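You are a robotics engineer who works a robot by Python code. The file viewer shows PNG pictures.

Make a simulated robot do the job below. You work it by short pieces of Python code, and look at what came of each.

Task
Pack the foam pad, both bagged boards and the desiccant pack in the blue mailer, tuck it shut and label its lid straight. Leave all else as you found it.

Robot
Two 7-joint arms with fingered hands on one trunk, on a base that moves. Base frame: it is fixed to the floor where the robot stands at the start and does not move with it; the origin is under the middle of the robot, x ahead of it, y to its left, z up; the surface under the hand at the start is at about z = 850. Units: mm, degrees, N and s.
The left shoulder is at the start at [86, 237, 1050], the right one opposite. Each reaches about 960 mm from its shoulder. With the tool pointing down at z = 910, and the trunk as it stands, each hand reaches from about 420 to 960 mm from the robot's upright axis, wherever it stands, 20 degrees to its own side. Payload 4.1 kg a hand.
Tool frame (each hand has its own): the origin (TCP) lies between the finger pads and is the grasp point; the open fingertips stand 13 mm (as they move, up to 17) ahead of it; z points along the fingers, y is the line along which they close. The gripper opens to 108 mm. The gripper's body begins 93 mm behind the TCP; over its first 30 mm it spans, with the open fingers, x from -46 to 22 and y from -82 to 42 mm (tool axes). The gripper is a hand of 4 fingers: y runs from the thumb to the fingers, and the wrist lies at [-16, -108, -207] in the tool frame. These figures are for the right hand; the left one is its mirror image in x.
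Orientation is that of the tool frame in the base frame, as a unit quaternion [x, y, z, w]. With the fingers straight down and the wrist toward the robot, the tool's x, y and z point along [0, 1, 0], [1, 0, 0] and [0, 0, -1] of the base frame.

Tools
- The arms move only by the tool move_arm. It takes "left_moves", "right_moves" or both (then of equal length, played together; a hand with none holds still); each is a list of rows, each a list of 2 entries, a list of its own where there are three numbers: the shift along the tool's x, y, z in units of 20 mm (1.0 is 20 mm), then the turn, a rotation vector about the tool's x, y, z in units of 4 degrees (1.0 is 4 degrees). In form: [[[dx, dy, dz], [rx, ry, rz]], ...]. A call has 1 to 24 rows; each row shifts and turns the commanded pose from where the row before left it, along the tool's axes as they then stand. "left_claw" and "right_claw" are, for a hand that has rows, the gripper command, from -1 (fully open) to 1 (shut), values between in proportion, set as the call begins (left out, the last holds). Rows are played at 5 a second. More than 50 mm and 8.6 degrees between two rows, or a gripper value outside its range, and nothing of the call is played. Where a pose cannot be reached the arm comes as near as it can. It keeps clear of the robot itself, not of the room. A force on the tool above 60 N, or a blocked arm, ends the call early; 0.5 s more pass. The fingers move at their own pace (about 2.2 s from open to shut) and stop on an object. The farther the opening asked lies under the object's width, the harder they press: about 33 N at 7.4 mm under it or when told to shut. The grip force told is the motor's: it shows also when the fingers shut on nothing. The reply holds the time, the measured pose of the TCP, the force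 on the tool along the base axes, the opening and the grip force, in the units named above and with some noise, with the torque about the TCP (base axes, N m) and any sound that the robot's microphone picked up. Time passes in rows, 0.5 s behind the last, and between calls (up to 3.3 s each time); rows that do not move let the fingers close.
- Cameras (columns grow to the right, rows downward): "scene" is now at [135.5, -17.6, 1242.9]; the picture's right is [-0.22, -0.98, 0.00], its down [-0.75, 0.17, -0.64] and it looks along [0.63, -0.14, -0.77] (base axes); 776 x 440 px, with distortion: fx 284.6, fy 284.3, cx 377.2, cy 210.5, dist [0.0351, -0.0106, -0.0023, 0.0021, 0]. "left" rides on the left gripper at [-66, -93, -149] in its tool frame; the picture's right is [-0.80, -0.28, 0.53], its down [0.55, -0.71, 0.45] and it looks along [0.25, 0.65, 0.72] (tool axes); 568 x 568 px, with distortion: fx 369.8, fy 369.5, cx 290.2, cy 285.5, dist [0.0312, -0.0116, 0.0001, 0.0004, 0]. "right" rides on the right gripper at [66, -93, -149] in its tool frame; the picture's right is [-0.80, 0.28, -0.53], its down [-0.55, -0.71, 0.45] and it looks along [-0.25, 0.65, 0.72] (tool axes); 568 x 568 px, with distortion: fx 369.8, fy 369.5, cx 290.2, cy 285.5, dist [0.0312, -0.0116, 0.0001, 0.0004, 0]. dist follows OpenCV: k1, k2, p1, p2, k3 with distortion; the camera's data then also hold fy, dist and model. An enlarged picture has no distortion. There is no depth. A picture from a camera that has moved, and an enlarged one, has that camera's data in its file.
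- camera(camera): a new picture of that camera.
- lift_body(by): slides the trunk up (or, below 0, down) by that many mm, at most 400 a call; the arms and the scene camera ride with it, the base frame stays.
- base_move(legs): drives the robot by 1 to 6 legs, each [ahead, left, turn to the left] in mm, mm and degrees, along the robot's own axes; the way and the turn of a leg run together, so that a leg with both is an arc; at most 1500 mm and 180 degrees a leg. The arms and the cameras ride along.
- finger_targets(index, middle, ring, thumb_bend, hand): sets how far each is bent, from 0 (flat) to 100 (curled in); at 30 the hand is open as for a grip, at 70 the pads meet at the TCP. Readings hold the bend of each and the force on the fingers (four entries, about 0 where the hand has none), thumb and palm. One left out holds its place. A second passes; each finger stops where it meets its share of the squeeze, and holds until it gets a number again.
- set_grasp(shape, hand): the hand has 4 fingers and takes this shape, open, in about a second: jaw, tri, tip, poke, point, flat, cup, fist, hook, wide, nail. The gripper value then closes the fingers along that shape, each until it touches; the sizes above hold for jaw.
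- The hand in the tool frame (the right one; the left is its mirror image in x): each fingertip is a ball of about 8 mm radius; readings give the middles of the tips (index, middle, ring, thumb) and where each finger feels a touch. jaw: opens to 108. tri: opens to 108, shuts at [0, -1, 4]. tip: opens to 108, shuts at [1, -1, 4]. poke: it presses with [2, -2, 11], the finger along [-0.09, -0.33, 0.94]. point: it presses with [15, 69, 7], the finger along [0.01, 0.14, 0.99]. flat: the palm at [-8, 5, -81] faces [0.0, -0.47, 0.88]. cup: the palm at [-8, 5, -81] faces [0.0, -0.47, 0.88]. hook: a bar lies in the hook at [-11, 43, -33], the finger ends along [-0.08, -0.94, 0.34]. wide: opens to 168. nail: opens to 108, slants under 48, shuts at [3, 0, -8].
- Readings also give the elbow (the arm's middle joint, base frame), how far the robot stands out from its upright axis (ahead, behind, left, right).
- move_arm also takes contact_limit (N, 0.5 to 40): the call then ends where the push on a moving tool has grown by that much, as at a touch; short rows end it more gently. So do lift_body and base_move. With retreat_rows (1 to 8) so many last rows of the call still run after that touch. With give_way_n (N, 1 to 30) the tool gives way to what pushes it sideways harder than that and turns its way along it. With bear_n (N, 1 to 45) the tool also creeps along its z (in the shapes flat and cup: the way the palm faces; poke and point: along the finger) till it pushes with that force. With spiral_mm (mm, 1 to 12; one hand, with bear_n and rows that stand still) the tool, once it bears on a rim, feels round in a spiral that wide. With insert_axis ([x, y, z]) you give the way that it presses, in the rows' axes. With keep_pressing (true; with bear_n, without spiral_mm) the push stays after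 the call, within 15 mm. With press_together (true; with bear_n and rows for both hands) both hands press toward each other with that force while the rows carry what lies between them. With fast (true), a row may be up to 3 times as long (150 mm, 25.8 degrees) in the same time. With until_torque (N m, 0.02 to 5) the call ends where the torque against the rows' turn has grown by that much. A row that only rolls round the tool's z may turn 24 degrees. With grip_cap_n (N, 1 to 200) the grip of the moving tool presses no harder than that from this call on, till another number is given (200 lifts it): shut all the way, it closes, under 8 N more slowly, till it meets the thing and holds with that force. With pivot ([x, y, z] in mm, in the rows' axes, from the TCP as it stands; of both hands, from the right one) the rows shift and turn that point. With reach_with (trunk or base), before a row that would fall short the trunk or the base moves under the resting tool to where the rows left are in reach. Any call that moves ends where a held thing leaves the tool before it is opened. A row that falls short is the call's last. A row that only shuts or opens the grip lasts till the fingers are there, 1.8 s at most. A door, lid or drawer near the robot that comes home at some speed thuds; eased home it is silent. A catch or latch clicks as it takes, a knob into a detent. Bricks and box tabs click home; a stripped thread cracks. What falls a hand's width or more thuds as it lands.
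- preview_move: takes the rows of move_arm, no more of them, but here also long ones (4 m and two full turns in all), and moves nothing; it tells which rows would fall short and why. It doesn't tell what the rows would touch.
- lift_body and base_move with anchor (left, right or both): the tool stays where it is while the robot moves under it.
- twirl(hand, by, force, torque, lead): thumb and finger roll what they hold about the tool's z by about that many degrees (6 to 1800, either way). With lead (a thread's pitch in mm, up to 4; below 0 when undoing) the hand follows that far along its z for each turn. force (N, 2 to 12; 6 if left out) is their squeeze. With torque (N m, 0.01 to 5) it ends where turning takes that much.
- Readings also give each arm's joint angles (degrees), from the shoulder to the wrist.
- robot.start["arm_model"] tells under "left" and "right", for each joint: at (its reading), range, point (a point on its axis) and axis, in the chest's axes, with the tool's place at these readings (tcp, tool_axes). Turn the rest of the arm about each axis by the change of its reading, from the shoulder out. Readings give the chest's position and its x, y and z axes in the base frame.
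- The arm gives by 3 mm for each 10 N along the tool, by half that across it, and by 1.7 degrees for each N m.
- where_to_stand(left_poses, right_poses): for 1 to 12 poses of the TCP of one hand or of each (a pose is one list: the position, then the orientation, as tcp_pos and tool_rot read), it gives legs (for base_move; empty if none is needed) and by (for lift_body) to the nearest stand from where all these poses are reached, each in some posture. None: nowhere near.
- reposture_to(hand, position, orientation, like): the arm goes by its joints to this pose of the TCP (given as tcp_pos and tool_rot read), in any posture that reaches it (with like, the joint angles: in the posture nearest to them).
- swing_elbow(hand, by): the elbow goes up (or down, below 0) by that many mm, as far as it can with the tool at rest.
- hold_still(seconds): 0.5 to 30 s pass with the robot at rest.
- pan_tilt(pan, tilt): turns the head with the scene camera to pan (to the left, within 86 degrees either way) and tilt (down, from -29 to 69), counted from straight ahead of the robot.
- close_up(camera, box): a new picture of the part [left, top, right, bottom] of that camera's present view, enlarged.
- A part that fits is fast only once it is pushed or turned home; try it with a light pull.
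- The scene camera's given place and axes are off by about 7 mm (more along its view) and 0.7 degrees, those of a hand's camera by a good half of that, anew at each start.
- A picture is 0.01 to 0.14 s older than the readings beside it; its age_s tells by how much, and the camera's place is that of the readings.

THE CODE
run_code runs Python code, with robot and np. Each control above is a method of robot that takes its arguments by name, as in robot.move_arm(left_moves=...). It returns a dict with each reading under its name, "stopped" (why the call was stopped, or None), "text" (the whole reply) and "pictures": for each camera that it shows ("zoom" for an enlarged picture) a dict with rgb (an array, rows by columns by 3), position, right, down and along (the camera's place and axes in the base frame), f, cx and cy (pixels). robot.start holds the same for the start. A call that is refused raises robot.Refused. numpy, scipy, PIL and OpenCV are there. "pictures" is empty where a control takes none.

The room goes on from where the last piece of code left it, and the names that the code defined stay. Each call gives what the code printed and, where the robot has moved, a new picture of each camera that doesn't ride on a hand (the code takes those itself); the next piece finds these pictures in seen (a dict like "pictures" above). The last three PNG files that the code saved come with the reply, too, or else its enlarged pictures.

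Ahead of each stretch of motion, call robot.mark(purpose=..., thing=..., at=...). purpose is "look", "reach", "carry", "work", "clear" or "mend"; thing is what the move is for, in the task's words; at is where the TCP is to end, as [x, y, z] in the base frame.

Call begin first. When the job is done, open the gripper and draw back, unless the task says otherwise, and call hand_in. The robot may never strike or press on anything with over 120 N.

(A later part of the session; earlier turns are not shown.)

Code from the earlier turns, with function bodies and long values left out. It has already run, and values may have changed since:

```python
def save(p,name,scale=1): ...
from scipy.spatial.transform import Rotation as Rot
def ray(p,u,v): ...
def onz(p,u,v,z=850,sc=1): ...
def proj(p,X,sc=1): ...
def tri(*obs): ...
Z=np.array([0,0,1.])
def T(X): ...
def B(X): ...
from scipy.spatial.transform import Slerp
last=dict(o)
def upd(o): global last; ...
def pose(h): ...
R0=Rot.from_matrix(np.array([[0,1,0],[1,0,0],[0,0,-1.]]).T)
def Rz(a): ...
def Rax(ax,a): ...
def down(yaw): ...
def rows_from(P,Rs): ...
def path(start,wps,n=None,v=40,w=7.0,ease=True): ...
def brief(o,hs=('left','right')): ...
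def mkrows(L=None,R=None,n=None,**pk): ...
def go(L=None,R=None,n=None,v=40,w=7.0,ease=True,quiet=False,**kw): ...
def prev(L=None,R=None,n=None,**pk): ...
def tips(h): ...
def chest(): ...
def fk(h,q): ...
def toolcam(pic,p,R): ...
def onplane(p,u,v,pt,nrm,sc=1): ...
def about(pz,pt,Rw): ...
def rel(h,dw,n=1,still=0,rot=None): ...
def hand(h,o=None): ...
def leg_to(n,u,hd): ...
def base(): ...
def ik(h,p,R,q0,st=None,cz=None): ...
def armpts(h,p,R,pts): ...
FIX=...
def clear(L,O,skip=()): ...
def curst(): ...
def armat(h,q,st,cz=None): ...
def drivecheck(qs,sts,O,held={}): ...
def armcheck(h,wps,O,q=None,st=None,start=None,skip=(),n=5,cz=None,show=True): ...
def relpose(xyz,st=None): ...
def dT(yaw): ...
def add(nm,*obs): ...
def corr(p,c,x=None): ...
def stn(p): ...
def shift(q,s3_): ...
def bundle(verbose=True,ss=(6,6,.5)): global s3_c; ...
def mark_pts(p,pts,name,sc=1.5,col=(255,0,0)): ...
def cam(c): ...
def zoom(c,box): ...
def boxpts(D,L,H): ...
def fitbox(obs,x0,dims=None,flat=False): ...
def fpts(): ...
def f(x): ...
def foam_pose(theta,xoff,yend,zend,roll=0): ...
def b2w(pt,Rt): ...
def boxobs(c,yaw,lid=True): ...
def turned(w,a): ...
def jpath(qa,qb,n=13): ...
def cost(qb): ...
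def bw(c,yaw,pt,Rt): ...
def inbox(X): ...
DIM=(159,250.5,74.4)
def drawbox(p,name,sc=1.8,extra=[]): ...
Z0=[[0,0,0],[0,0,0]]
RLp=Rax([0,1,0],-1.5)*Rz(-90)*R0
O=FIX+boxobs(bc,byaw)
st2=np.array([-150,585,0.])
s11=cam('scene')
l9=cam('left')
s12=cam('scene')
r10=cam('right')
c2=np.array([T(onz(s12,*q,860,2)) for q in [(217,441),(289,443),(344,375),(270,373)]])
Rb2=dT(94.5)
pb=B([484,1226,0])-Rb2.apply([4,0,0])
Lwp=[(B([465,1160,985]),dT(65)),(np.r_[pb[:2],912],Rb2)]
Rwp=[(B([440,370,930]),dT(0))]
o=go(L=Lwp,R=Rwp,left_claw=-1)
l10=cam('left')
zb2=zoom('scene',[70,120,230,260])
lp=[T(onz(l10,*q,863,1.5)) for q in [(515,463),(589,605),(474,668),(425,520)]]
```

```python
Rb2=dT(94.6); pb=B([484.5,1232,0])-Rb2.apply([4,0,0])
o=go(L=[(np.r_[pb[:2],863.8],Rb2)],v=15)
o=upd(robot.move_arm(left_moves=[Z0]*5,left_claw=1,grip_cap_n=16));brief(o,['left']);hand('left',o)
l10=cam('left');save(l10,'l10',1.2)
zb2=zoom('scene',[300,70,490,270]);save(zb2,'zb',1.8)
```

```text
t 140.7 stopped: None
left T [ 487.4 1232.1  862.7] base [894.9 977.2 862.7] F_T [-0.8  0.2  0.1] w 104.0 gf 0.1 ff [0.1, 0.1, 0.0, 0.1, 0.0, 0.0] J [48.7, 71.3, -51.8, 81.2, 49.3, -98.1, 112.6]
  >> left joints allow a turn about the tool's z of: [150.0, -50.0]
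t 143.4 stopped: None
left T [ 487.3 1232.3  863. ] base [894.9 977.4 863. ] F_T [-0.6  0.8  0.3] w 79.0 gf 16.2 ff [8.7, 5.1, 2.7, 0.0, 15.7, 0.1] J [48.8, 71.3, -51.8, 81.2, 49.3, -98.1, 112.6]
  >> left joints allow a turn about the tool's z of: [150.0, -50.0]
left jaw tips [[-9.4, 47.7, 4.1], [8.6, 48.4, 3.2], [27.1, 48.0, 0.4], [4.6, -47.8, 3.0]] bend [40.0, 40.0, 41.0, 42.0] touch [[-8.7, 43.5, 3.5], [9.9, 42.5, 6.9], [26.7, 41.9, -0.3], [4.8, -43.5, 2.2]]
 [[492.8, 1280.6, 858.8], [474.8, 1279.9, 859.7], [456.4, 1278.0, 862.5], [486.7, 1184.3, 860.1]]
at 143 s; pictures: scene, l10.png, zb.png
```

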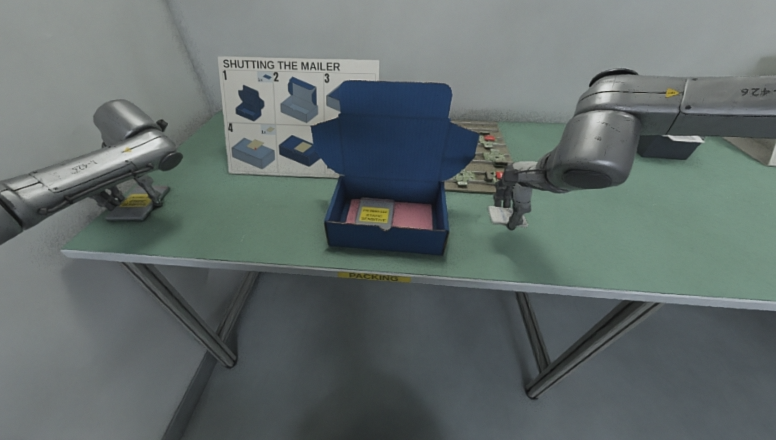

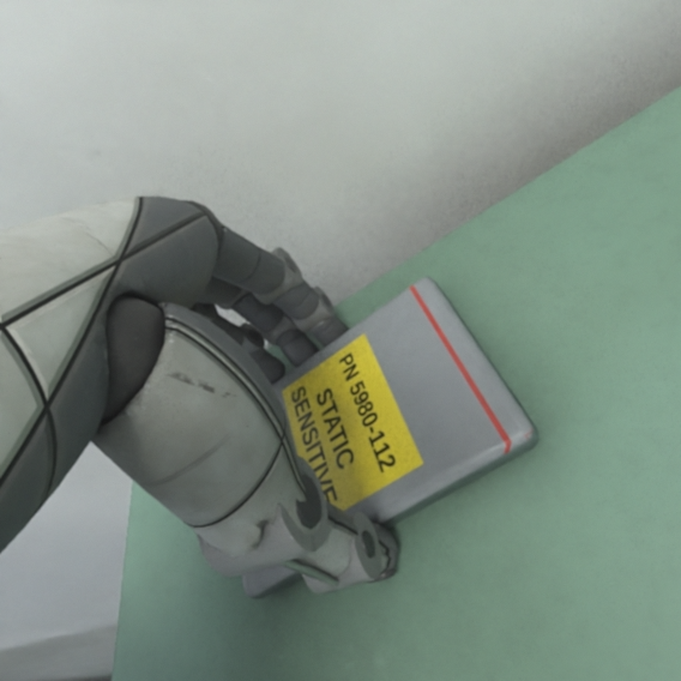

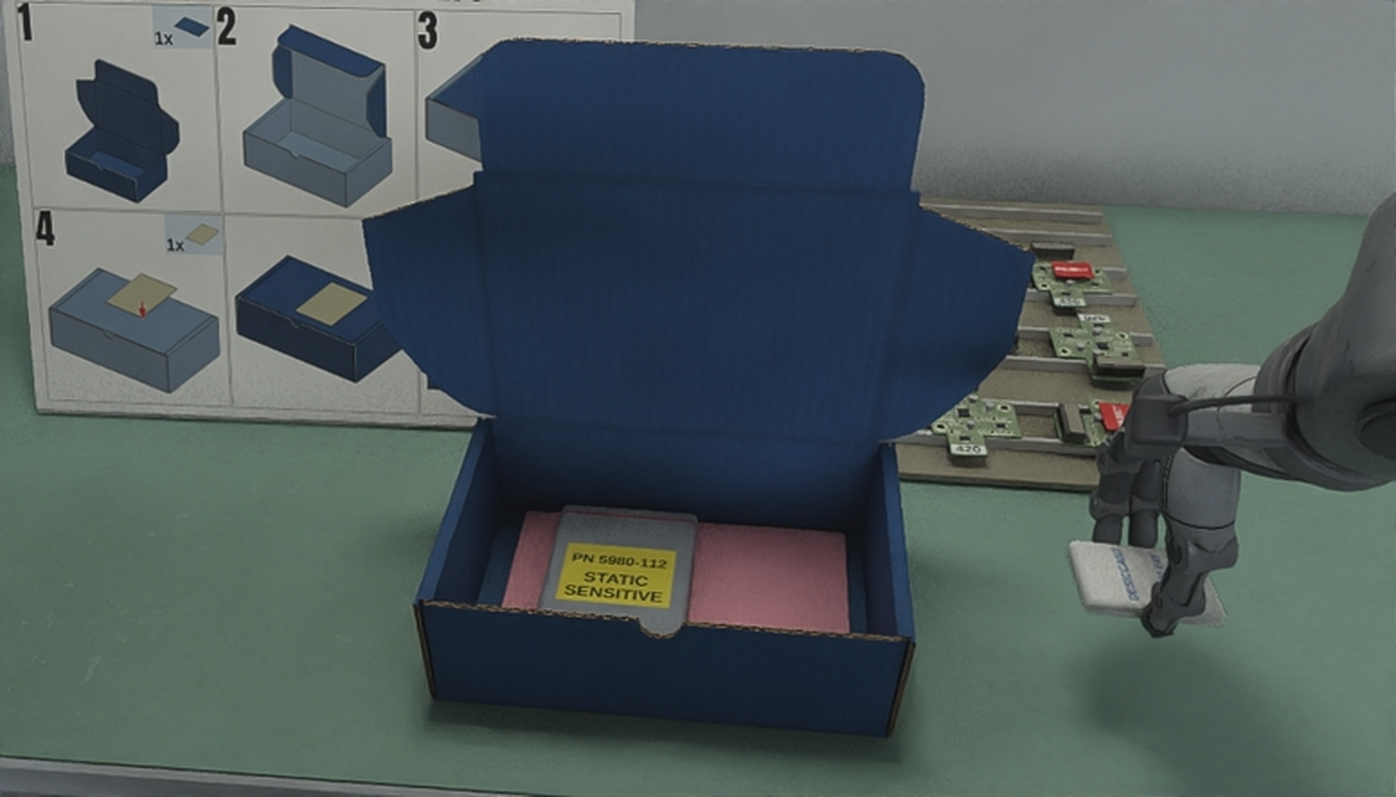

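```python
ob=[('FLt',zb2,415,603,1.8),('FRt',zb2,916,642,1.8),('BLt',zb2,476,420,1.8),('BRt',zb2,895,444,1.8),('FLb',zb2,432,699,1.8),('FRb',zb2,894,738,1.8)]
bc,bR,bd=fitbox(ob,[466,608,850,0,0,0],dims=DIM,flat=True);byaw=np.degrees(bR.as_rotvec()[2])
fitbox(ob,[466,608,850,0,0,0,159,250,74],flat=True)
O=FIX+boxobs(bc,byaw)
fn=Z; print('bag1',[inbox(onz(zb2,*q,850.5+28,1.8)).round(0).tolist() for q in [(562,505),(699,515)]],'foam',[inbox(onz(zb2,*q,850.5+15,1.8)).round(0).tolist() for q in [(524,512),(846,533)]])
p,R=pose('left')
W1=[(p+B([0,-8,50]),Rz(-4)*R),(B([500,1080,985]),dT(25)),(B([470,950,1000]),dT(-20))]
W2=[(B([420,790,1010]),dT(-70)),b2w(np.array([-14,45,125.]),RLp),b2w(np.array([-4,31,95.]),RLp)]
armcheck('left',W1+W2+[b2w(np.array([-3,31,41.]),RLp)],O,skip=('table','mailer'))
prev(L=W1,w=7.8);print(len(path(pose('left'),W1+W2,w=8.2,v=48)))
```

```text
fit [467.3 608.7 850.   -1.3   0.    0. ] rms mm 0.68
fit [466.3 608.7 850.   -1.3  -0.   -0.  157.  249.6  74.9] rms mm 0.5
bag1 [[58.0, 72.0, 28.0], [57.0, -12.0, 28.0]] foam [[64.0, 98.0, 15.0], [65.0, -103.0, 15.0]]
left T [ 487.3 1224.3  913. ] q [  52.   74.  -51.   84.   51. -100.  108.] err 0.0 elbow [ 132. 1151. 1099.] (38, 'fing', 'wallL')
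left T [ 500. 1080.  985.] q [ 50.  85. -45. 110.  60. -74.  66.] err 0.0 elbow [  80. 1177. 1148.] (71, 'fing', 'wallL')
left T [ 470.  950. 1000.] q [ 52.  85. -41. 119.  78. -62.  30.] err 0.0 elbow [  82. 1176. 1155.] (100, 'upper', 'wallL')
left T [ 420.  790. 1010.] q [ 61.  71. -39. 120. 102. -69.  -8.] err 0.0 elbow [ 163. 1132. 1128.] (42, 'fing', 'lid')
left T [454.4 654.  975.5] q [ 69.  49. -47. 107. 100. -74. -23.] err 0.0 elbow [ 263. 1024. 1093.] (28, 'wrist', 'tuck')
left T [464.  639.8 945.5] q [ 68.  46. -49. 105.  97. -72. -24.] err 0.0 elbow [ 269. 1010. 1077.] (14, 'fore', 'tuck')
left T [465.  639.8 891.5] q [ 63.  45. -52. 105.  93. -69. -26.] err 0.0 elbow [ 262. 1010. 1048.] (13, 'fore', 'lid')
17 rows: every row is in reach
left fingertips at the last pose, as now bent (base frame): [[808.0, 682.0, 996.0], [820.0, 695.0, 996.0], [832.0, 709.0, 1000.0], [745.0, 755.0, 998.0]]
29
at 143 s; pictures: scene
```

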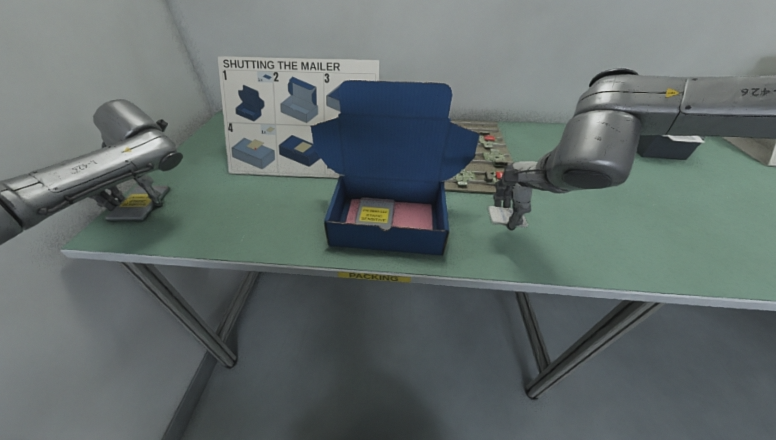

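```python
robot.mark(purpose='carry',thing='second bagged board',at=b2w(np.array([-3,31,41.]),RLp)[0].tolist())
o=go(L=W1,w=7.8);print(T(last['left_elbow']))
assert o['stopped'] is None and 'leant' not in o['text']
o=go(L=W2,w=7,v=36);hand('left',o)
l10=cam('left');save(l10,'l10',1.5)
zb2=zoom('scene',[300,120,490,270]);save(zb2,'zb',1.5)
```

```text
t 147.3 stopped: None
left T [ 471.   949.5 1001. ] base [ 778.7  719.  1001. ] F_T [-0.4 -1.3  0.4] w 79.0 gf 16.0 ff [8.3, 4.7, 2.7, 0.0, 15.6, 0.0] J [50.5, 85.1, -39.9, 119.5, 78.3, -62.3, 30.1]
  >> left joints allow a turn about the tool's z of: [190.0, -140.0]
[  79.1 1179.4 1156.5]
t 151.4 stopped: None
left T [464.4 640.1 943.8] base [662.2 432.3 943.8] F_T [ 1.3 -0.3 -0.5] w 78.8 gf 16.2 ff [8.2, 4.5, 2.8, 0.1, 15.5, 0.0] J [67.8, 47.4, -49.8, 106.5, 97.3, -71.1, -23.0]
  >> left joints allow a turn about the tool's z of: [160.0, -170.0]
left jaw tips [[-8.5, 46.8, 4.7], [8.6, 48.4, 3.2], [27.1, 48.0, 0.4], [4.6, -47.8, 3.0]] bend [41.0, 40.0, 41.0, 42.0] touch [[-9.6, 41.5, 4.6], [8.6, 41.9, 4.2], [26.6, 41.4, -0.4], [5.1, -43.4, 3.2]]
 [[455.2, 593.5, 938.8], [472.2, 591.6, 940.7], [490.7, 591.6, 943.9], [469.9, 687.8, 941.0]]
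at 151 s; pictures: scene, l10.png, zb.png
```

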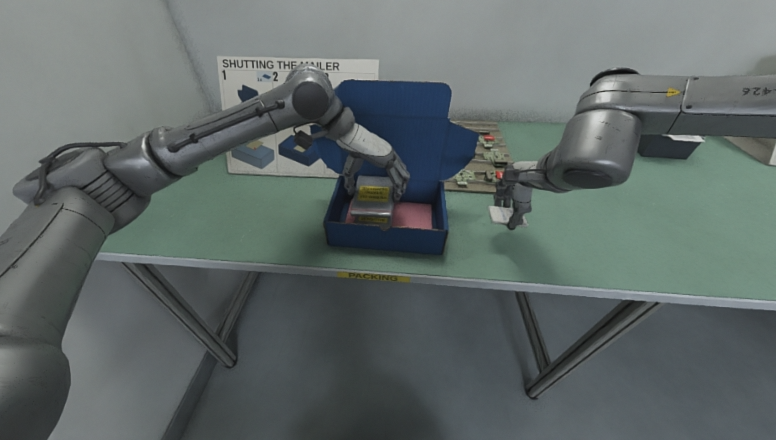

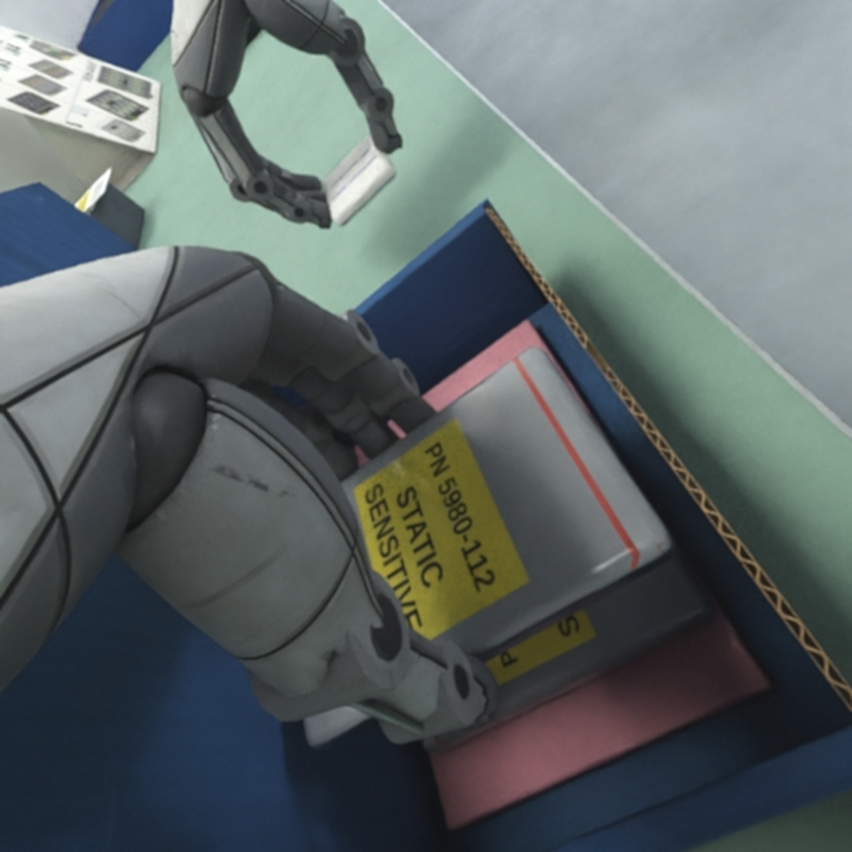

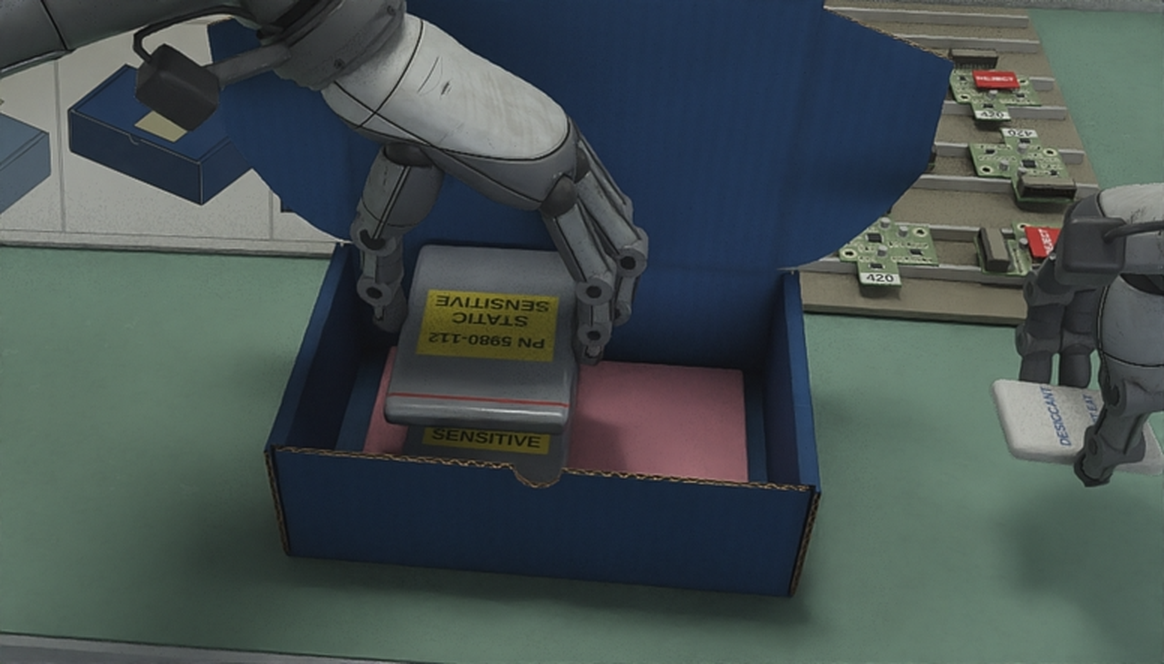

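```python
o=go(L=[b2w(np.array([-3,30.5,48.]),RLp)],v=15,quiet=True)
o=upd(robot.move_arm(left_moves=rel('left',[0,0,-12],6),contact_limit=2.0));brief(o,['left']);print(inbox(pose('left')[0]))
robot.mark(purpose='clear',thing='second bagged board',at=pose('left')[0].tolist())
o=upd(robot.move_arm(left_moves=[Z0]*2,left_claw=-0.9));hand('left',o)
l10=cam('left');save(l10,'l10',1.2)
# plan: fingertip sweep of a side flap (sg=+1 left, -1 right), box frame
def sideR(sg,tilt=20,yaw=0):
    z_=np.array([0,-sg*np.cos(np.radians(tilt)),-np.sin(np.radians(tilt))]); y_=np.array([1.,0,0])
    return Rz(sg*yaw)*Rot.from_matrix(np.stack([np.cross(y_,z_),y_,z_],1))
def sweep(sg,th,rho=46,off=9.5,zc=160,tilt=20,yaw=0):
    t=np.radians(th); P=np.array([78-rho*np.sin(t)+off*np.cos(t),sg*(112+rho*np.cos(t)+off*np.sin(t)),zc])
    Rt=sideR(sg,tilt,yaw); return b2w(P-Rt.apply([-sg*9,61.5,4.5]),Rt)
Lwp=[b2w(np.array([-8,34,112.]),RLp),b2w(np.array([-45,170,165.]),Slerp([0,1],Rot.concatenate([RLp,sideR(1)]))(0.45)),sweep(1,0,rho=125,off=12,zc=165),sweep(1,0,rho=48,off=20)]
q=armcheck('left',Lwp,O,skip=('table','mailer'))
armcheck('left',[sweep(1,t_,yaw=t_/6) for t_ in (30,60,90,120)],O,q=q,start=Lwp[-1],skip=('lid',))
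Rwp=[(B([445,430,975]),dT(0)),b2w(np.array([-5,-58,118.]),R0),b2w(np.array([2,-57,60.]),R0)]
q=armcheck('right',Rwp+[b2w(np.array([2,-57,28.]),R0)],O,skip=('table','mailer'))
q=armcheck('right',[b2w(np.array([-5,-70,125.]),R0),sweep(-1,0,rho=125,off=12,zc=165),sweep(-1,0,rho=48,off=20)]+[sweep(-1,t_,yaw=t_/6) for t_ in (30,60,90,120)],O,q=q,start=Rwp[-1],skip=('lid','mailer'))
prev(L=Lwp,R=Rwp)
```

```text
t 154.7 stopped: stopped in row 6 (left hand): the force on the tool changed by as much as was asked; the commanded pose now lies on the row's line, as far along as the tool got
left T [463.2 640.3 890.3] base [661.1 432.9 890.3] F_T [-0.1 -0.5  0.3] w 78.3 gf 16.1 ff [8.5, 4.6, 2.7, 0.0, 15.8, 0.1] J [63.5, 45.8, -52.1, 106.0, 93.0, -68.1, -25.7]
  >> left joints allow a turn about the tool's z of: [160.0, -170.0]
  >> stopped in row 6 (left hand): the force on the tool changed by as much as was asked; the commanded pose now lies on the row's line, as far along as the tool got
[-4.9 31.5 39.8]
left jaw tips [[-8.3, 59.9, 4.9], [11.0, 58.7, 3.9], [27.3, 60.2, -0.3], [7.3, -58.4, 2.0]] bend [32.0, 32.0, 32.0, 32.0] touch None
 [[453.6, 580.7, 884.8], [472.8, 581.4, 886.4], [489.0, 579.5, 891.1], [472.1, 698.6, 888.7]]
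left T [460.1 642.9 962.5] q [ 69.  48. -49. 106.  99. -72. -23.] err 0.0 elbow [ 268. 1015. 1088.] (17, 'fore', 'tuck')
left T [ 426.2  779.7 1015.5] q [ 49.  71. -31. 111. 122. -58.  -3.] err 0.0 elbow [ 138. 1145. 1088.] (33, 'wrist', 'tuck')
left T [ 501.4  852.3 1008.6] q [ 39.  79. -36. 107. 130. -26.  31.] err 0.0 elbow [  79. 1176. 1096.] (12, 'fing', 'lid')
left T [ 507.7  775.1 1003.6] q [ 56.  79. -60. 114. 114. -10.  50.] err 0.0 elbow [ 121. 1158. 1130.] (-9, 'fing', 'lid')
left T [ 472.3  767.1 1003.6] q [  88.   84. -100.  124.  132.   11.   40.] err 0.0 elbow [ 121. 1145. 1231.] (79, 'fing', 'mailer')
left T [ 451.6  748.8 1003.6] q [ 100.   82. -113.  130.  149.   22.   28.] err 0.0 elbow [ 130. 1129. 1266.] (69, 'fing', 'mailer')
left T [ 440.6  722.  1003.6] q [ 105.   78. -117.  134.  161.   33.   22.] err 0.0 elbow [ 152. 1107. 1284.] (57, 'fing', 'mailer')
left T [ 442.4  692.3 1003.6] q [ 116.   65. -130.  137.  163.   50.   31.] err 0.0 elbow [ 198. 1037. 1330.] (49, 'fing', 'mailer')
right T [445. 430. 975.] q [  99.   65.  -87.  112. -110.   68. -105.] err 0.0 elbow [ 221.  114. 1265.] (12, 'fing', 'lid')
right T [461.  550.8 968.5] q [ 101.   46.  -86.  102. -111.   74.  -96.] err 0.0 elbow [ 286.  223. 1261.] (-1, 'fing', 'lid')
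right T [468.  551.7 910.5] q [  97.   43.  -89.  101. -117.   71.  -92.] err 0.0 elbow [ 298.  231. 1229.] (-8, 'fing', 'lid')
right T [468.  551.7 878.5] q [  94.   42.  -90.  101. -120.   70.  -90.] err 0.0 elbow [ 304.  235. 1210.] (-8, 'fing', 'lid')
right T [460.7 538.8 975.5] q [ 101.   48.  -86.  103. -110.   73.  -97.] err 0.0 elbow [ 281.  211. 1265.] (27, 'knuckle', 'tuck')
right T [ 490.2  363.8 1008.6] q [  32.   70.  -35.   97.  -50.   27. -161.] err 0.0 elbow [  87.    8. 1025.] (24, 'knuckle', 'tuck')
right T [ 499.9  440.6 1003.6] q [  44.   67.  -48.   99.  -60.   18. -148.] err 0.0 elbow [ 134.   28. 1041.] (82, 'fing', 'tuck')
right T [ 465.   450.2 1003.6] q [  60.   78.  -75.  110.  -66.   -2. -131.] err 0.0 elbow [ 130.   13. 1133.] (81, 'fing', 'tuck')
right T [ 445.2  469.4 1003.6] q [  79.   79. -103.  121.  -45.  -23. -147.] err 0.0 elbow [ 148.   28. 1191.] (81, 'fing', 'tuck')
right T [ 435.4  496.8 1003.6] q [  85.   74. -112.  128.  -33.  -38. -156.] err 0.0 elbow [ 175.   50. 1202.] (76, 'fing', 'tuck')
right T [ 438.5  526.3 1003.6] q [  88.   67. -114.  131.  -24.  -52. -160.] err 0.0 elbow [ 211.   81. 1203.] (69, 'fing', 'tuck')
21 rows: every row is in reach
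left fingertips at the last pose, as now bent (base frame): [[804.0, 514.0, 1009.0], [807.0, 520.0, 991.0], [811.0, 528.0, 977.0], [698.0, 565.0, 995.0]]
right fingertips at the last pose, as now bent (base frame): [[665.0, 346.0, 907.0], [658.0, 329.0, 907.0], [649.0, 313.0, 910.0], [604.0, 358.0, 908.0]]
at 157 s; pictures: scene, l10.png
```

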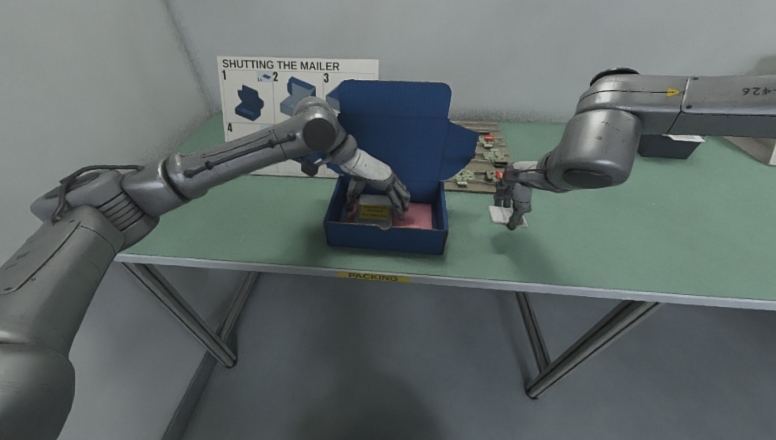

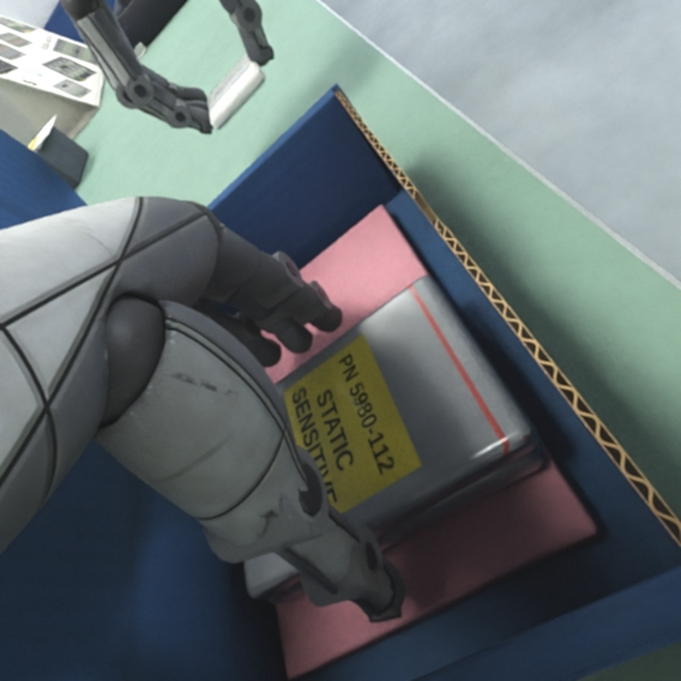

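```python
for tilt,yw in ((45,0),(55,0),(45,-15)):
    print('tilt',tilt,'yaw',yw)
    S=lambda sg,t_,**k: sweep(sg,t_,tilt=tilt,yaw=yw,**{**dict(rho=50,zc=148),**k})
    Lwp=[b2w(np.array([-8,34,112.]),RLp),S(1,0,rho=130,off=12,zc=190),S(1,0,off=20)]
    q=armcheck('left',Lwp,O,skip=('table','mailer'),show=False)
    armcheck('left',[S(1,t_) for t_ in (0,60,120)],O,q=q,start=Lwp[-1],skip=('lid',))
    q=armcheck('right',Rwp+[b2w(np.array([-5,-70,125.]),R0),S(-1,0,rho=130,off=12,zc=190),S(-1,0,off=20)],O,show=False)
    q=armcheck('right',[S(-1,t_) for t_ in (0,60,120)],O,q=q,start=S(-1,0,off=20),skip=('lid',))
```

```text
tilt 45 yaw 0
left T [497.3 779.6 995.3] q [ 47.  72. -42. 120.  73. -42.  74.] err 0.0 elbow [ 126. 1151. 1082.] (76, 'fing', 'tuck')
left T [448.8 763.9 995.3] q [ 42.  75. -40. 130.  65. -42.  83.] err 0.0 elbow [ 103. 1163. 1082.] (72, 'fing', 'tuck')
left T [438.2 714.2 995.3] q [ 44.  68. -41. 133.  56. -49.  91.] err 0.0 elbow [ 133. 1142. 1055.] (55, 'fing', 'tuck')
right T [489.3 436.6 995.3] q [  74.   76.  -74.  103.  -87.   26. -119.] err 0.0 elbow [ 161.   35. 1177.] (76, 'fing', 'tuck')
right T [441.7 454.5 995.3] q [  75.   78.  -74.  113. -100.   28. -102.] err 0.0 elbow [ 148.   28. 1190.] (72, 'fing', 'tuck')
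right T [433.4 504.7 995.3] q [  77.   72.  -71.  116. -112.   35.  -87.] err 0.0 elbow [ 183.   52. 1183.] (55, 'fing', 'tuck')
tilt 55 yaw 0
left T [497.3 780.  997. ] q [ 51.  70. -42. 121.  68. -53.  74.] err 0.0 elbow [ 144. 1141. 1085.] (69, 'fing', 'tuck')
left T [448.8 764.3 997. ] q [ 47.  73. -40. 131.  63. -55.  82.] err 0.0 elbow [ 124. 1153. 1086.] (65, 'fing', 'tuck')
left T [438.2 714.6 997. ] q [ 50.  67. -43. 134.  57. -61.  89.] err 0.0 elbow [ 157. 1129. 1067.] (49, 'fing', 'tuck')
right T [489.3 436.2 997. ] q [  81.   74.  -77.  104.  -95.   36. -113.] err 0.0 elbow [ 174.   49. 1203.] (69, 'fing', 'tuck')
right T [441.7 454.1 997. ] q [  83.   77.  -77.  114. -103.   38. -100.] err 0.0 elbow [ 164.   43. 1213.] (65, 'fing', 'tuck')
right T [433.3 504.3 997. ] q [  85.   70.  -75.  116. -111.   44.  -89.] err 0.0 elbow [ 199.   71. 1211.] (49, 'fing', 'tuck')
tilt 45 yaw -15
left T [502.2 795.1 995.3] q [ 53.  72. -43. 108. 105. -45.  38.] err 0.0 elbow [ 143. 1144. 1103.] (77, 'fing', 'tuck')
left T [453.8 779.4 995.3] q [ 50.  77. -44. 119. 100. -40.  47.] err 0.0 elbow [ 115. 1161. 1115.] (70, 'fing', 'tuck')
left T [443.1 729.6 995.3] q [ 52.  74. -47. 124.  87. -39.  60.] err 0.0 elbow [ 136. 1148. 1104.] (48, 'fing', 'tuck')
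right T [493.6 420.9 995.3] q [  61.   71.  -61.   93.  -60.   37. -161.] err 0.0 elbow [ 165.   36. 1120.] (77, 'fing', 'tuck')
right T [445.9 438.8 995.3] q [  62.   76.  -63.  103.  -65.   32. -152.] err 0.0 elbow [ 146.   22. 1136.] (70, 'fing', 'tuck')
right T [437.6 489.  995.3] q [  69.   72.  -68.  106.  -75.   30. -138.] err 0.0 elbow [ 174.   42. 1148.] (48, 'fing', 'tuck')
at 157 s; pictures: none, as the robot has not moved
```

```python
S=lambda sg,t_,**k: sweep(sg,t_,**{**dict(rho=50,zc=148,tilt=48),**k})
Lwp=[b2w(np.array([-8,34,112.]),RLp),b2w(np.array([-40,170,175.]),Slerp([0,1],Rot.concatenate([RLp,sideR(1,48)]))(0.6)),S(1,0,rho=125,off=10,zc=185),S(1,0,rho=95,off=22,zc=170),S(1,0,off=20)]
Rwp=[(B([445,420,978]),dT(0)),b2w(np.array([-8,-60,116.]),R0),b2w(np.array([-3,-56,70.]),R0),b2w(np.array([-3,-56,42.]),R0)]
armcheck('left',Lwp,O,skip=('table','mailer'))
prev(L=Lwp,R=Rwp)
robot.mark(purpose='carry',thing='desiccant pack',at=b2w(np.array([-3,-56,29.]),R0)[0].tolist())
o=go(L=Lwp,R=Rwp,left_claw=-1);hand('right',o);hand('left',o)
print([inbox(x).round(1).tolist() for x in tips('left')])
s13=cam('scene');save(s13,'s13',2)
l10=cam('left');save(l10,'l10',1.5)
r10=cam('right');save(r10,'r10',1.5)
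```

```text
left T [460.1 642.9 962.5] q [ 69.  48. -49. 106.  99. -72. -23.] err 0.0 elbow [ 268. 1015. 1088.] (17, 'fore', 'tuck')
left T [ 431.2  779.6 1025.5] q [ 52.  76. -36. 121. 101. -52.  24.] err 0.0 elbow [ 125. 1155. 1118.] (31, 'fing', 'lid')
left T [ 499.5  854.7 1032.8] q [ 48.  80. -37. 115.  90. -44.  59.] err 0.0 elbow [  96. 1170. 1127.] (12, 'fing', 'lid')
left T [ 510.8  824.4 1017.8] q [ 50.  76. -40. 116.  83. -45.  64.] err 0.0 elbow [ 118. 1158. 1108.] (34, 'fing', 'lid')
left T [507.8 779.5 995.8] q [ 49.  71. -42. 119.  72. -45.  73.] err 0.0 elbow [ 138. 1144. 1083.] (-11, 'fing', 'lid')
20 rows: every row is in reach
left fingertips at the last pose, as now bent (base frame): [[805.0, 515.0, 998.0], [810.0, 528.0, 985.0], [817.0, 542.0, 976.0], [701.0, 572.0, 989.0]]
right fingertips at the last pose, as now bent (base frame): [[660.0, 349.0, 889.0], [653.0, 332.0, 889.0], [645.0, 316.0, 892.0], [599.0, 361.0, 890.0]]
t 161.9 stopped: None
left T [509.8 780.3 994.6] base [754.6 547.1 994.6] F_T [-0.8  0.5  0.4] w 104.4 gf 0.1 ff [0.0, 0.0, 0.0, 0.1, 0.0, 0.0] J [49.5, 71.2, -42.7, 118.9, 72.1, -44.9, 73.6]
right T [463.5 553.3 892. ] base [630.4 351.5 892. ] F_T [ 0.8 -0.7  0.2] w 43.7 gf 12.2 ff [6.4, 3.9, 0.9, 0.1, 11.3, 0.0] J [95.8, 42.6, -89.4, 103.0, -119.4, 71.2, -89.8]
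  >> left joints allow a turn about the tool's z of: [200.0, -160.0]
  >> right joints allow a turn about the tool's z of: [300.0, -50.0]
right wide tips [[8.6, 29.0, 4.0], [-9.1, 29.3, 4.4], [-27.5, 25.4, 0.8], [-2.5, -32.6, 2.9]] bend [54.0, 54.0, 57.0, 55.0] touch [[8.8, 23.8, 3.9], [-9.9, 23.6, 5.7], [-29.4, 23.8, 8.2], [-3.1, -26.1, 3.0]]
 [[492.7, 561.2, 888.1], [492.6, 543.5, 887.7], [488.3, 525.2, 891.3], [430.9, 551.5, 889.0]]
left jaw tips [[-9.0, 61.1, 4.0], [9.5, 62.2, 3.8], [26.7, 63.0, -0.2], [8.1, -61.7, 1.8]] bend [30.0, 30.0, 30.0, 31.0] touch None
 [[570.7, 769.6, 997.5], [572.0, 783.3, 985.2], [573.2, 798.7, 976.5], [448.2, 786.5, 988.0]]
[[99.6, 163.2, 147.0], [100.7, 177.0, 134.7], [101.4, 192.3, 126.0], [-23.2, 177.3, 137.5]]
at 162 s; pictures: scene, s13.png, l10.png, r10.png
```

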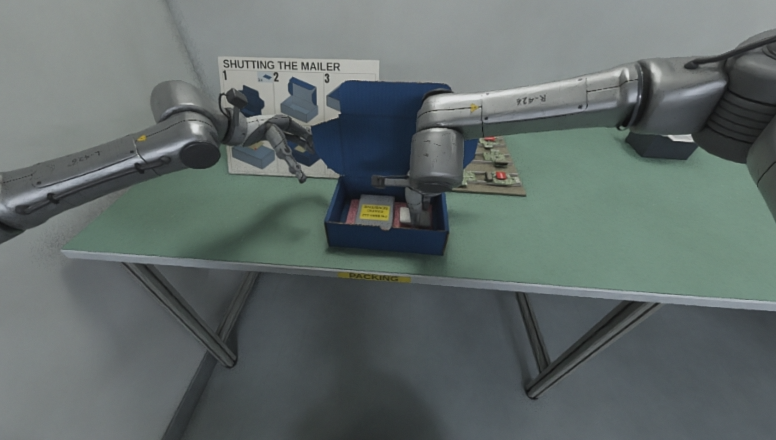

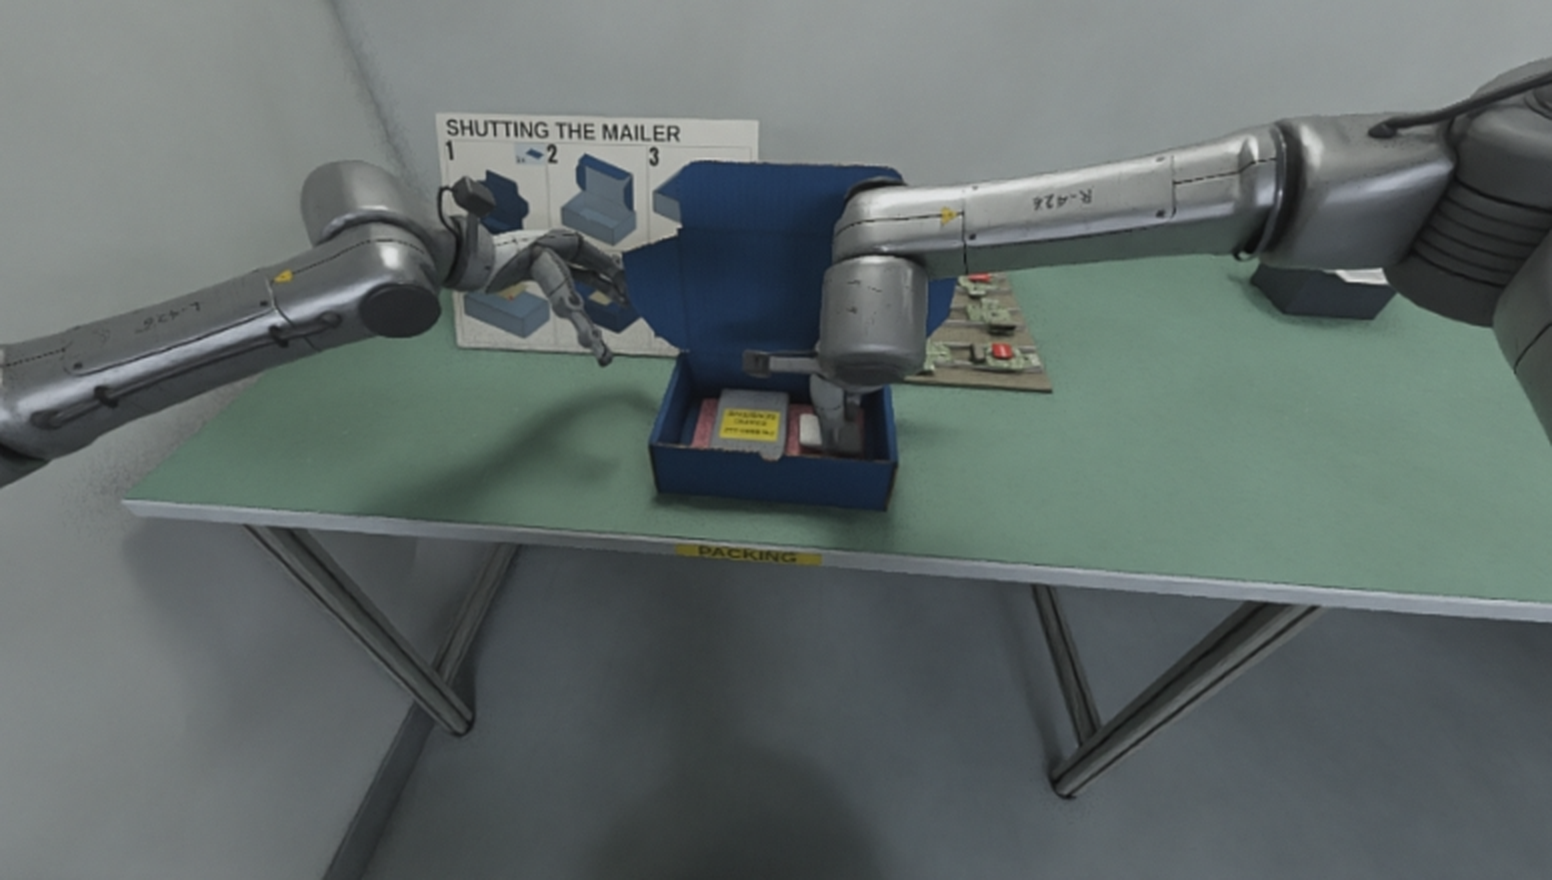

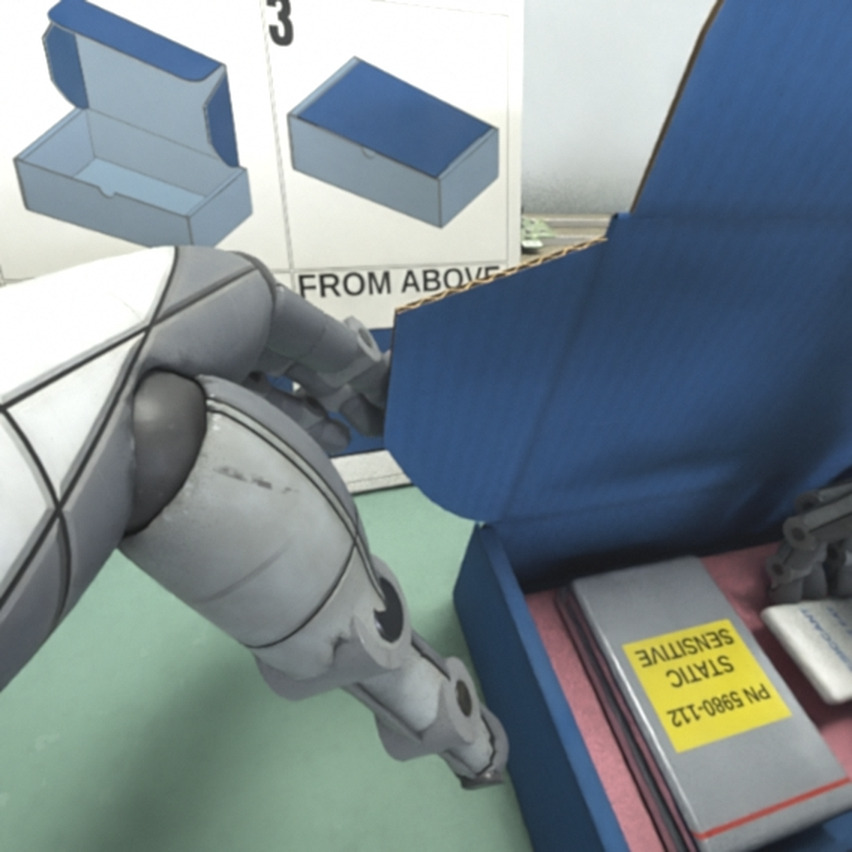

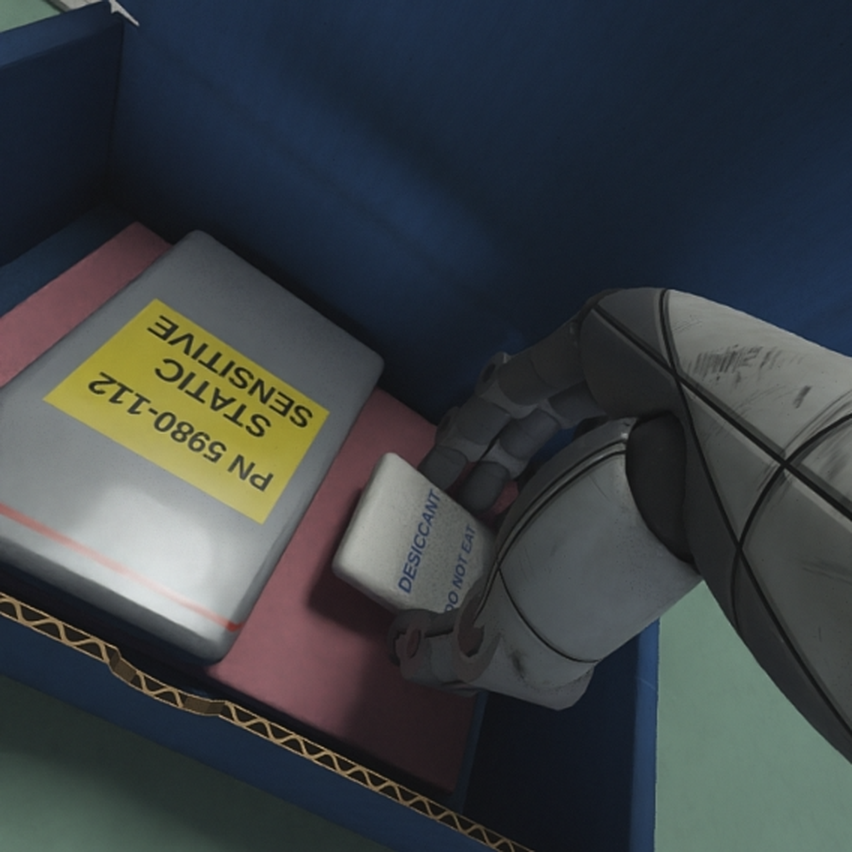

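```python
o=upd(robot.move_arm(right_moves=rel('right',[0,0,-16],8),contact_limit=2.0));brief(o,['right']);print(inbox(pose('right')[0]))
o=upd(robot.move_arm(right_moves=[Z0]*2,right_claw=0.22));hand('right',o)
robot.mark(purpose='work',thing='blue mailer',at=pose('right')[0].tolist())
o=upd(robot.move_arm(right_moves=rel('right',[0,0,-10],7),contact_limit=7));brief(o,['right']);hand('right',o);print(inbox(pose('right')[0]))
r10=cam('right');save(r10,'r10',1.2)
```

```text
t 163.6 stopped: stopped in row 6 (right hand): the force on the tool changed by as much as was asked; the commanded pose now lies on the row's line, as far along as the tool got
right T [463.5 553.7 883.8] base [630.5 351.9 883.8] F_T [0.3 0.2 0.1] w 43.7 gf 11.7 ff [6.7, 4.1, 0.6, 0.0, 11.4, 0.0] J [95.1, 42.2, -89.8, 102.9, -120.3, 71.0, -89.3]
  >> right joints allow a turn about the tool's z of: [300.0, -50.0]
  >> stopped in row 6 (right hand): the force on the tool changed by as much as was asked; the commanded pose now lies on the row's line, as far along as the tool got
[ -2.6 -55.1  33.3]
right wide tips [[8.7, 41.4, 5.0], [-10.6, 39.9, 3.6], [-27.5, 40.5, -0.2], [-3.7, -40.0, 3.1]] bend [45.0, 46.0, 46.0, 46.0] touch None
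 [[505.0, 561.5, 879.0], [503.0, 542.2, 880.5], [503.2, 525.3, 884.3], [423.3, 550.9, 880.7]]
t 167.1 stopped: None
right T [463.8 553.5 877.8] base [630.7 351.6 877.8] F_T [ 0.1 -0.5  5.6] w 65.5 gf 0.0 ff [0.0, 3.2, 0.0, 0.0, 2.6, 0.0] J [94.5, 41.8, -90.1, 102.8, -121.3, 70.7, -88.7]
  >> right joints allow a turn about the tool's z of: [290.0, -50.0]
right wide tips [[8.8, 39.6, 3.6], [-10.6, 39.9, 3.6], [-27.5, 40.5, -0.2], [-3.7, -40.0, 3.1]] bend [46.0, 46.0, 46.0, 46.0] touch [None, [-12.2, 39.1, 12.8], None, [-0.7, -45.6, 11.6]]
 [[503.6, 561.4, 874.5], [503.5, 542.0, 874.6], [503.6, 525.1, 878.4], [423.7, 550.6, 874.3]]
[ -2.3 -55.3  27.3]
at 167 s; pictures: scene, r10.png
```

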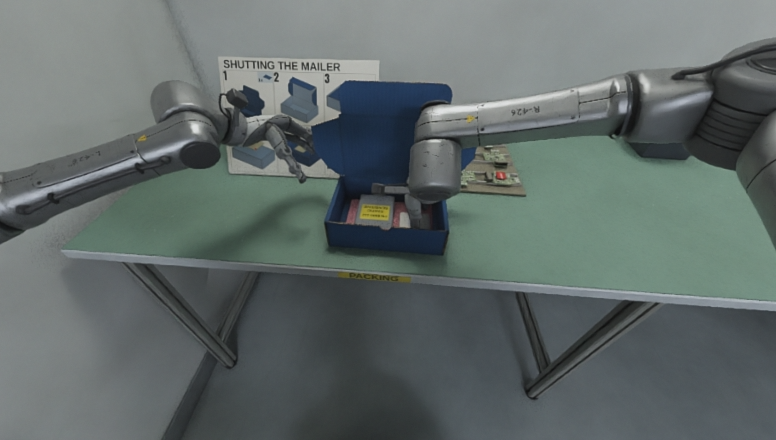

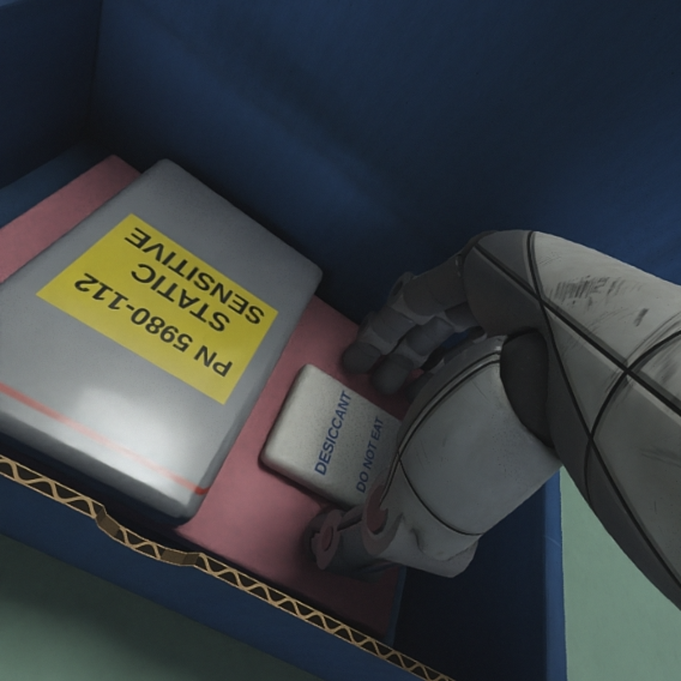

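```python
robot.mark(purpose='work',thing='left side flap of the mailer',at=S(1,115)[0].tolist())
o=go(L=[S(1,t_) for t_ in (0,15,30,45)],v=9);hand('left',o);print(last['right_finger forces'])
print([inbox(x).round(1).tolist() for x in tips('left')])
zb2=zoom('scene',[280,70,490,270]);save(zb2,'zb',1.6)
l10=cam('left');save(l10,'l10',1.5)
```

```text
t 169.2 stopped: None
left T [460.2 773.6 997.2] base [705.9 558.5 997.2] F_T [2.6 2.9 1.3] w 105.1 gf 0.1 ff [2.7, 0.1, 0.1, 0.0, 0.1, 0.1] J [44.9, 75.3, -40.4, 128.5, 66.7, -45.3, 81.4]
  >> left joints allow a turn about the tool's z of: [30.0, -160.0]
left jaw tips [[-8.1, 60.2, 3.6], [9.5, 62.2, 3.8], [26.7, 63.0, -0.2], [8.1, -61.7, 1.8]] bend [31.0, 30.0, 30.0, 31.0] touch [[-9.7, 45.9, -10.1], None, None, None]
 [[520.3, 764.0, 999.4], [522.4, 776.9, 987.5], [523.4, 792.3, 979.0], [398.6, 779.6, 991.0]]
[0.7, 1.8, 0.8, 0.0, 7.2, 0.1]
[[49.4, 156.5, 148.9], [51.2, 169.4, 137.0], [51.9, 184.9, 128.5], [-72.7, 169.3, 140.5]]
at 169 s; pictures: scene, zb.png, l10.png
```

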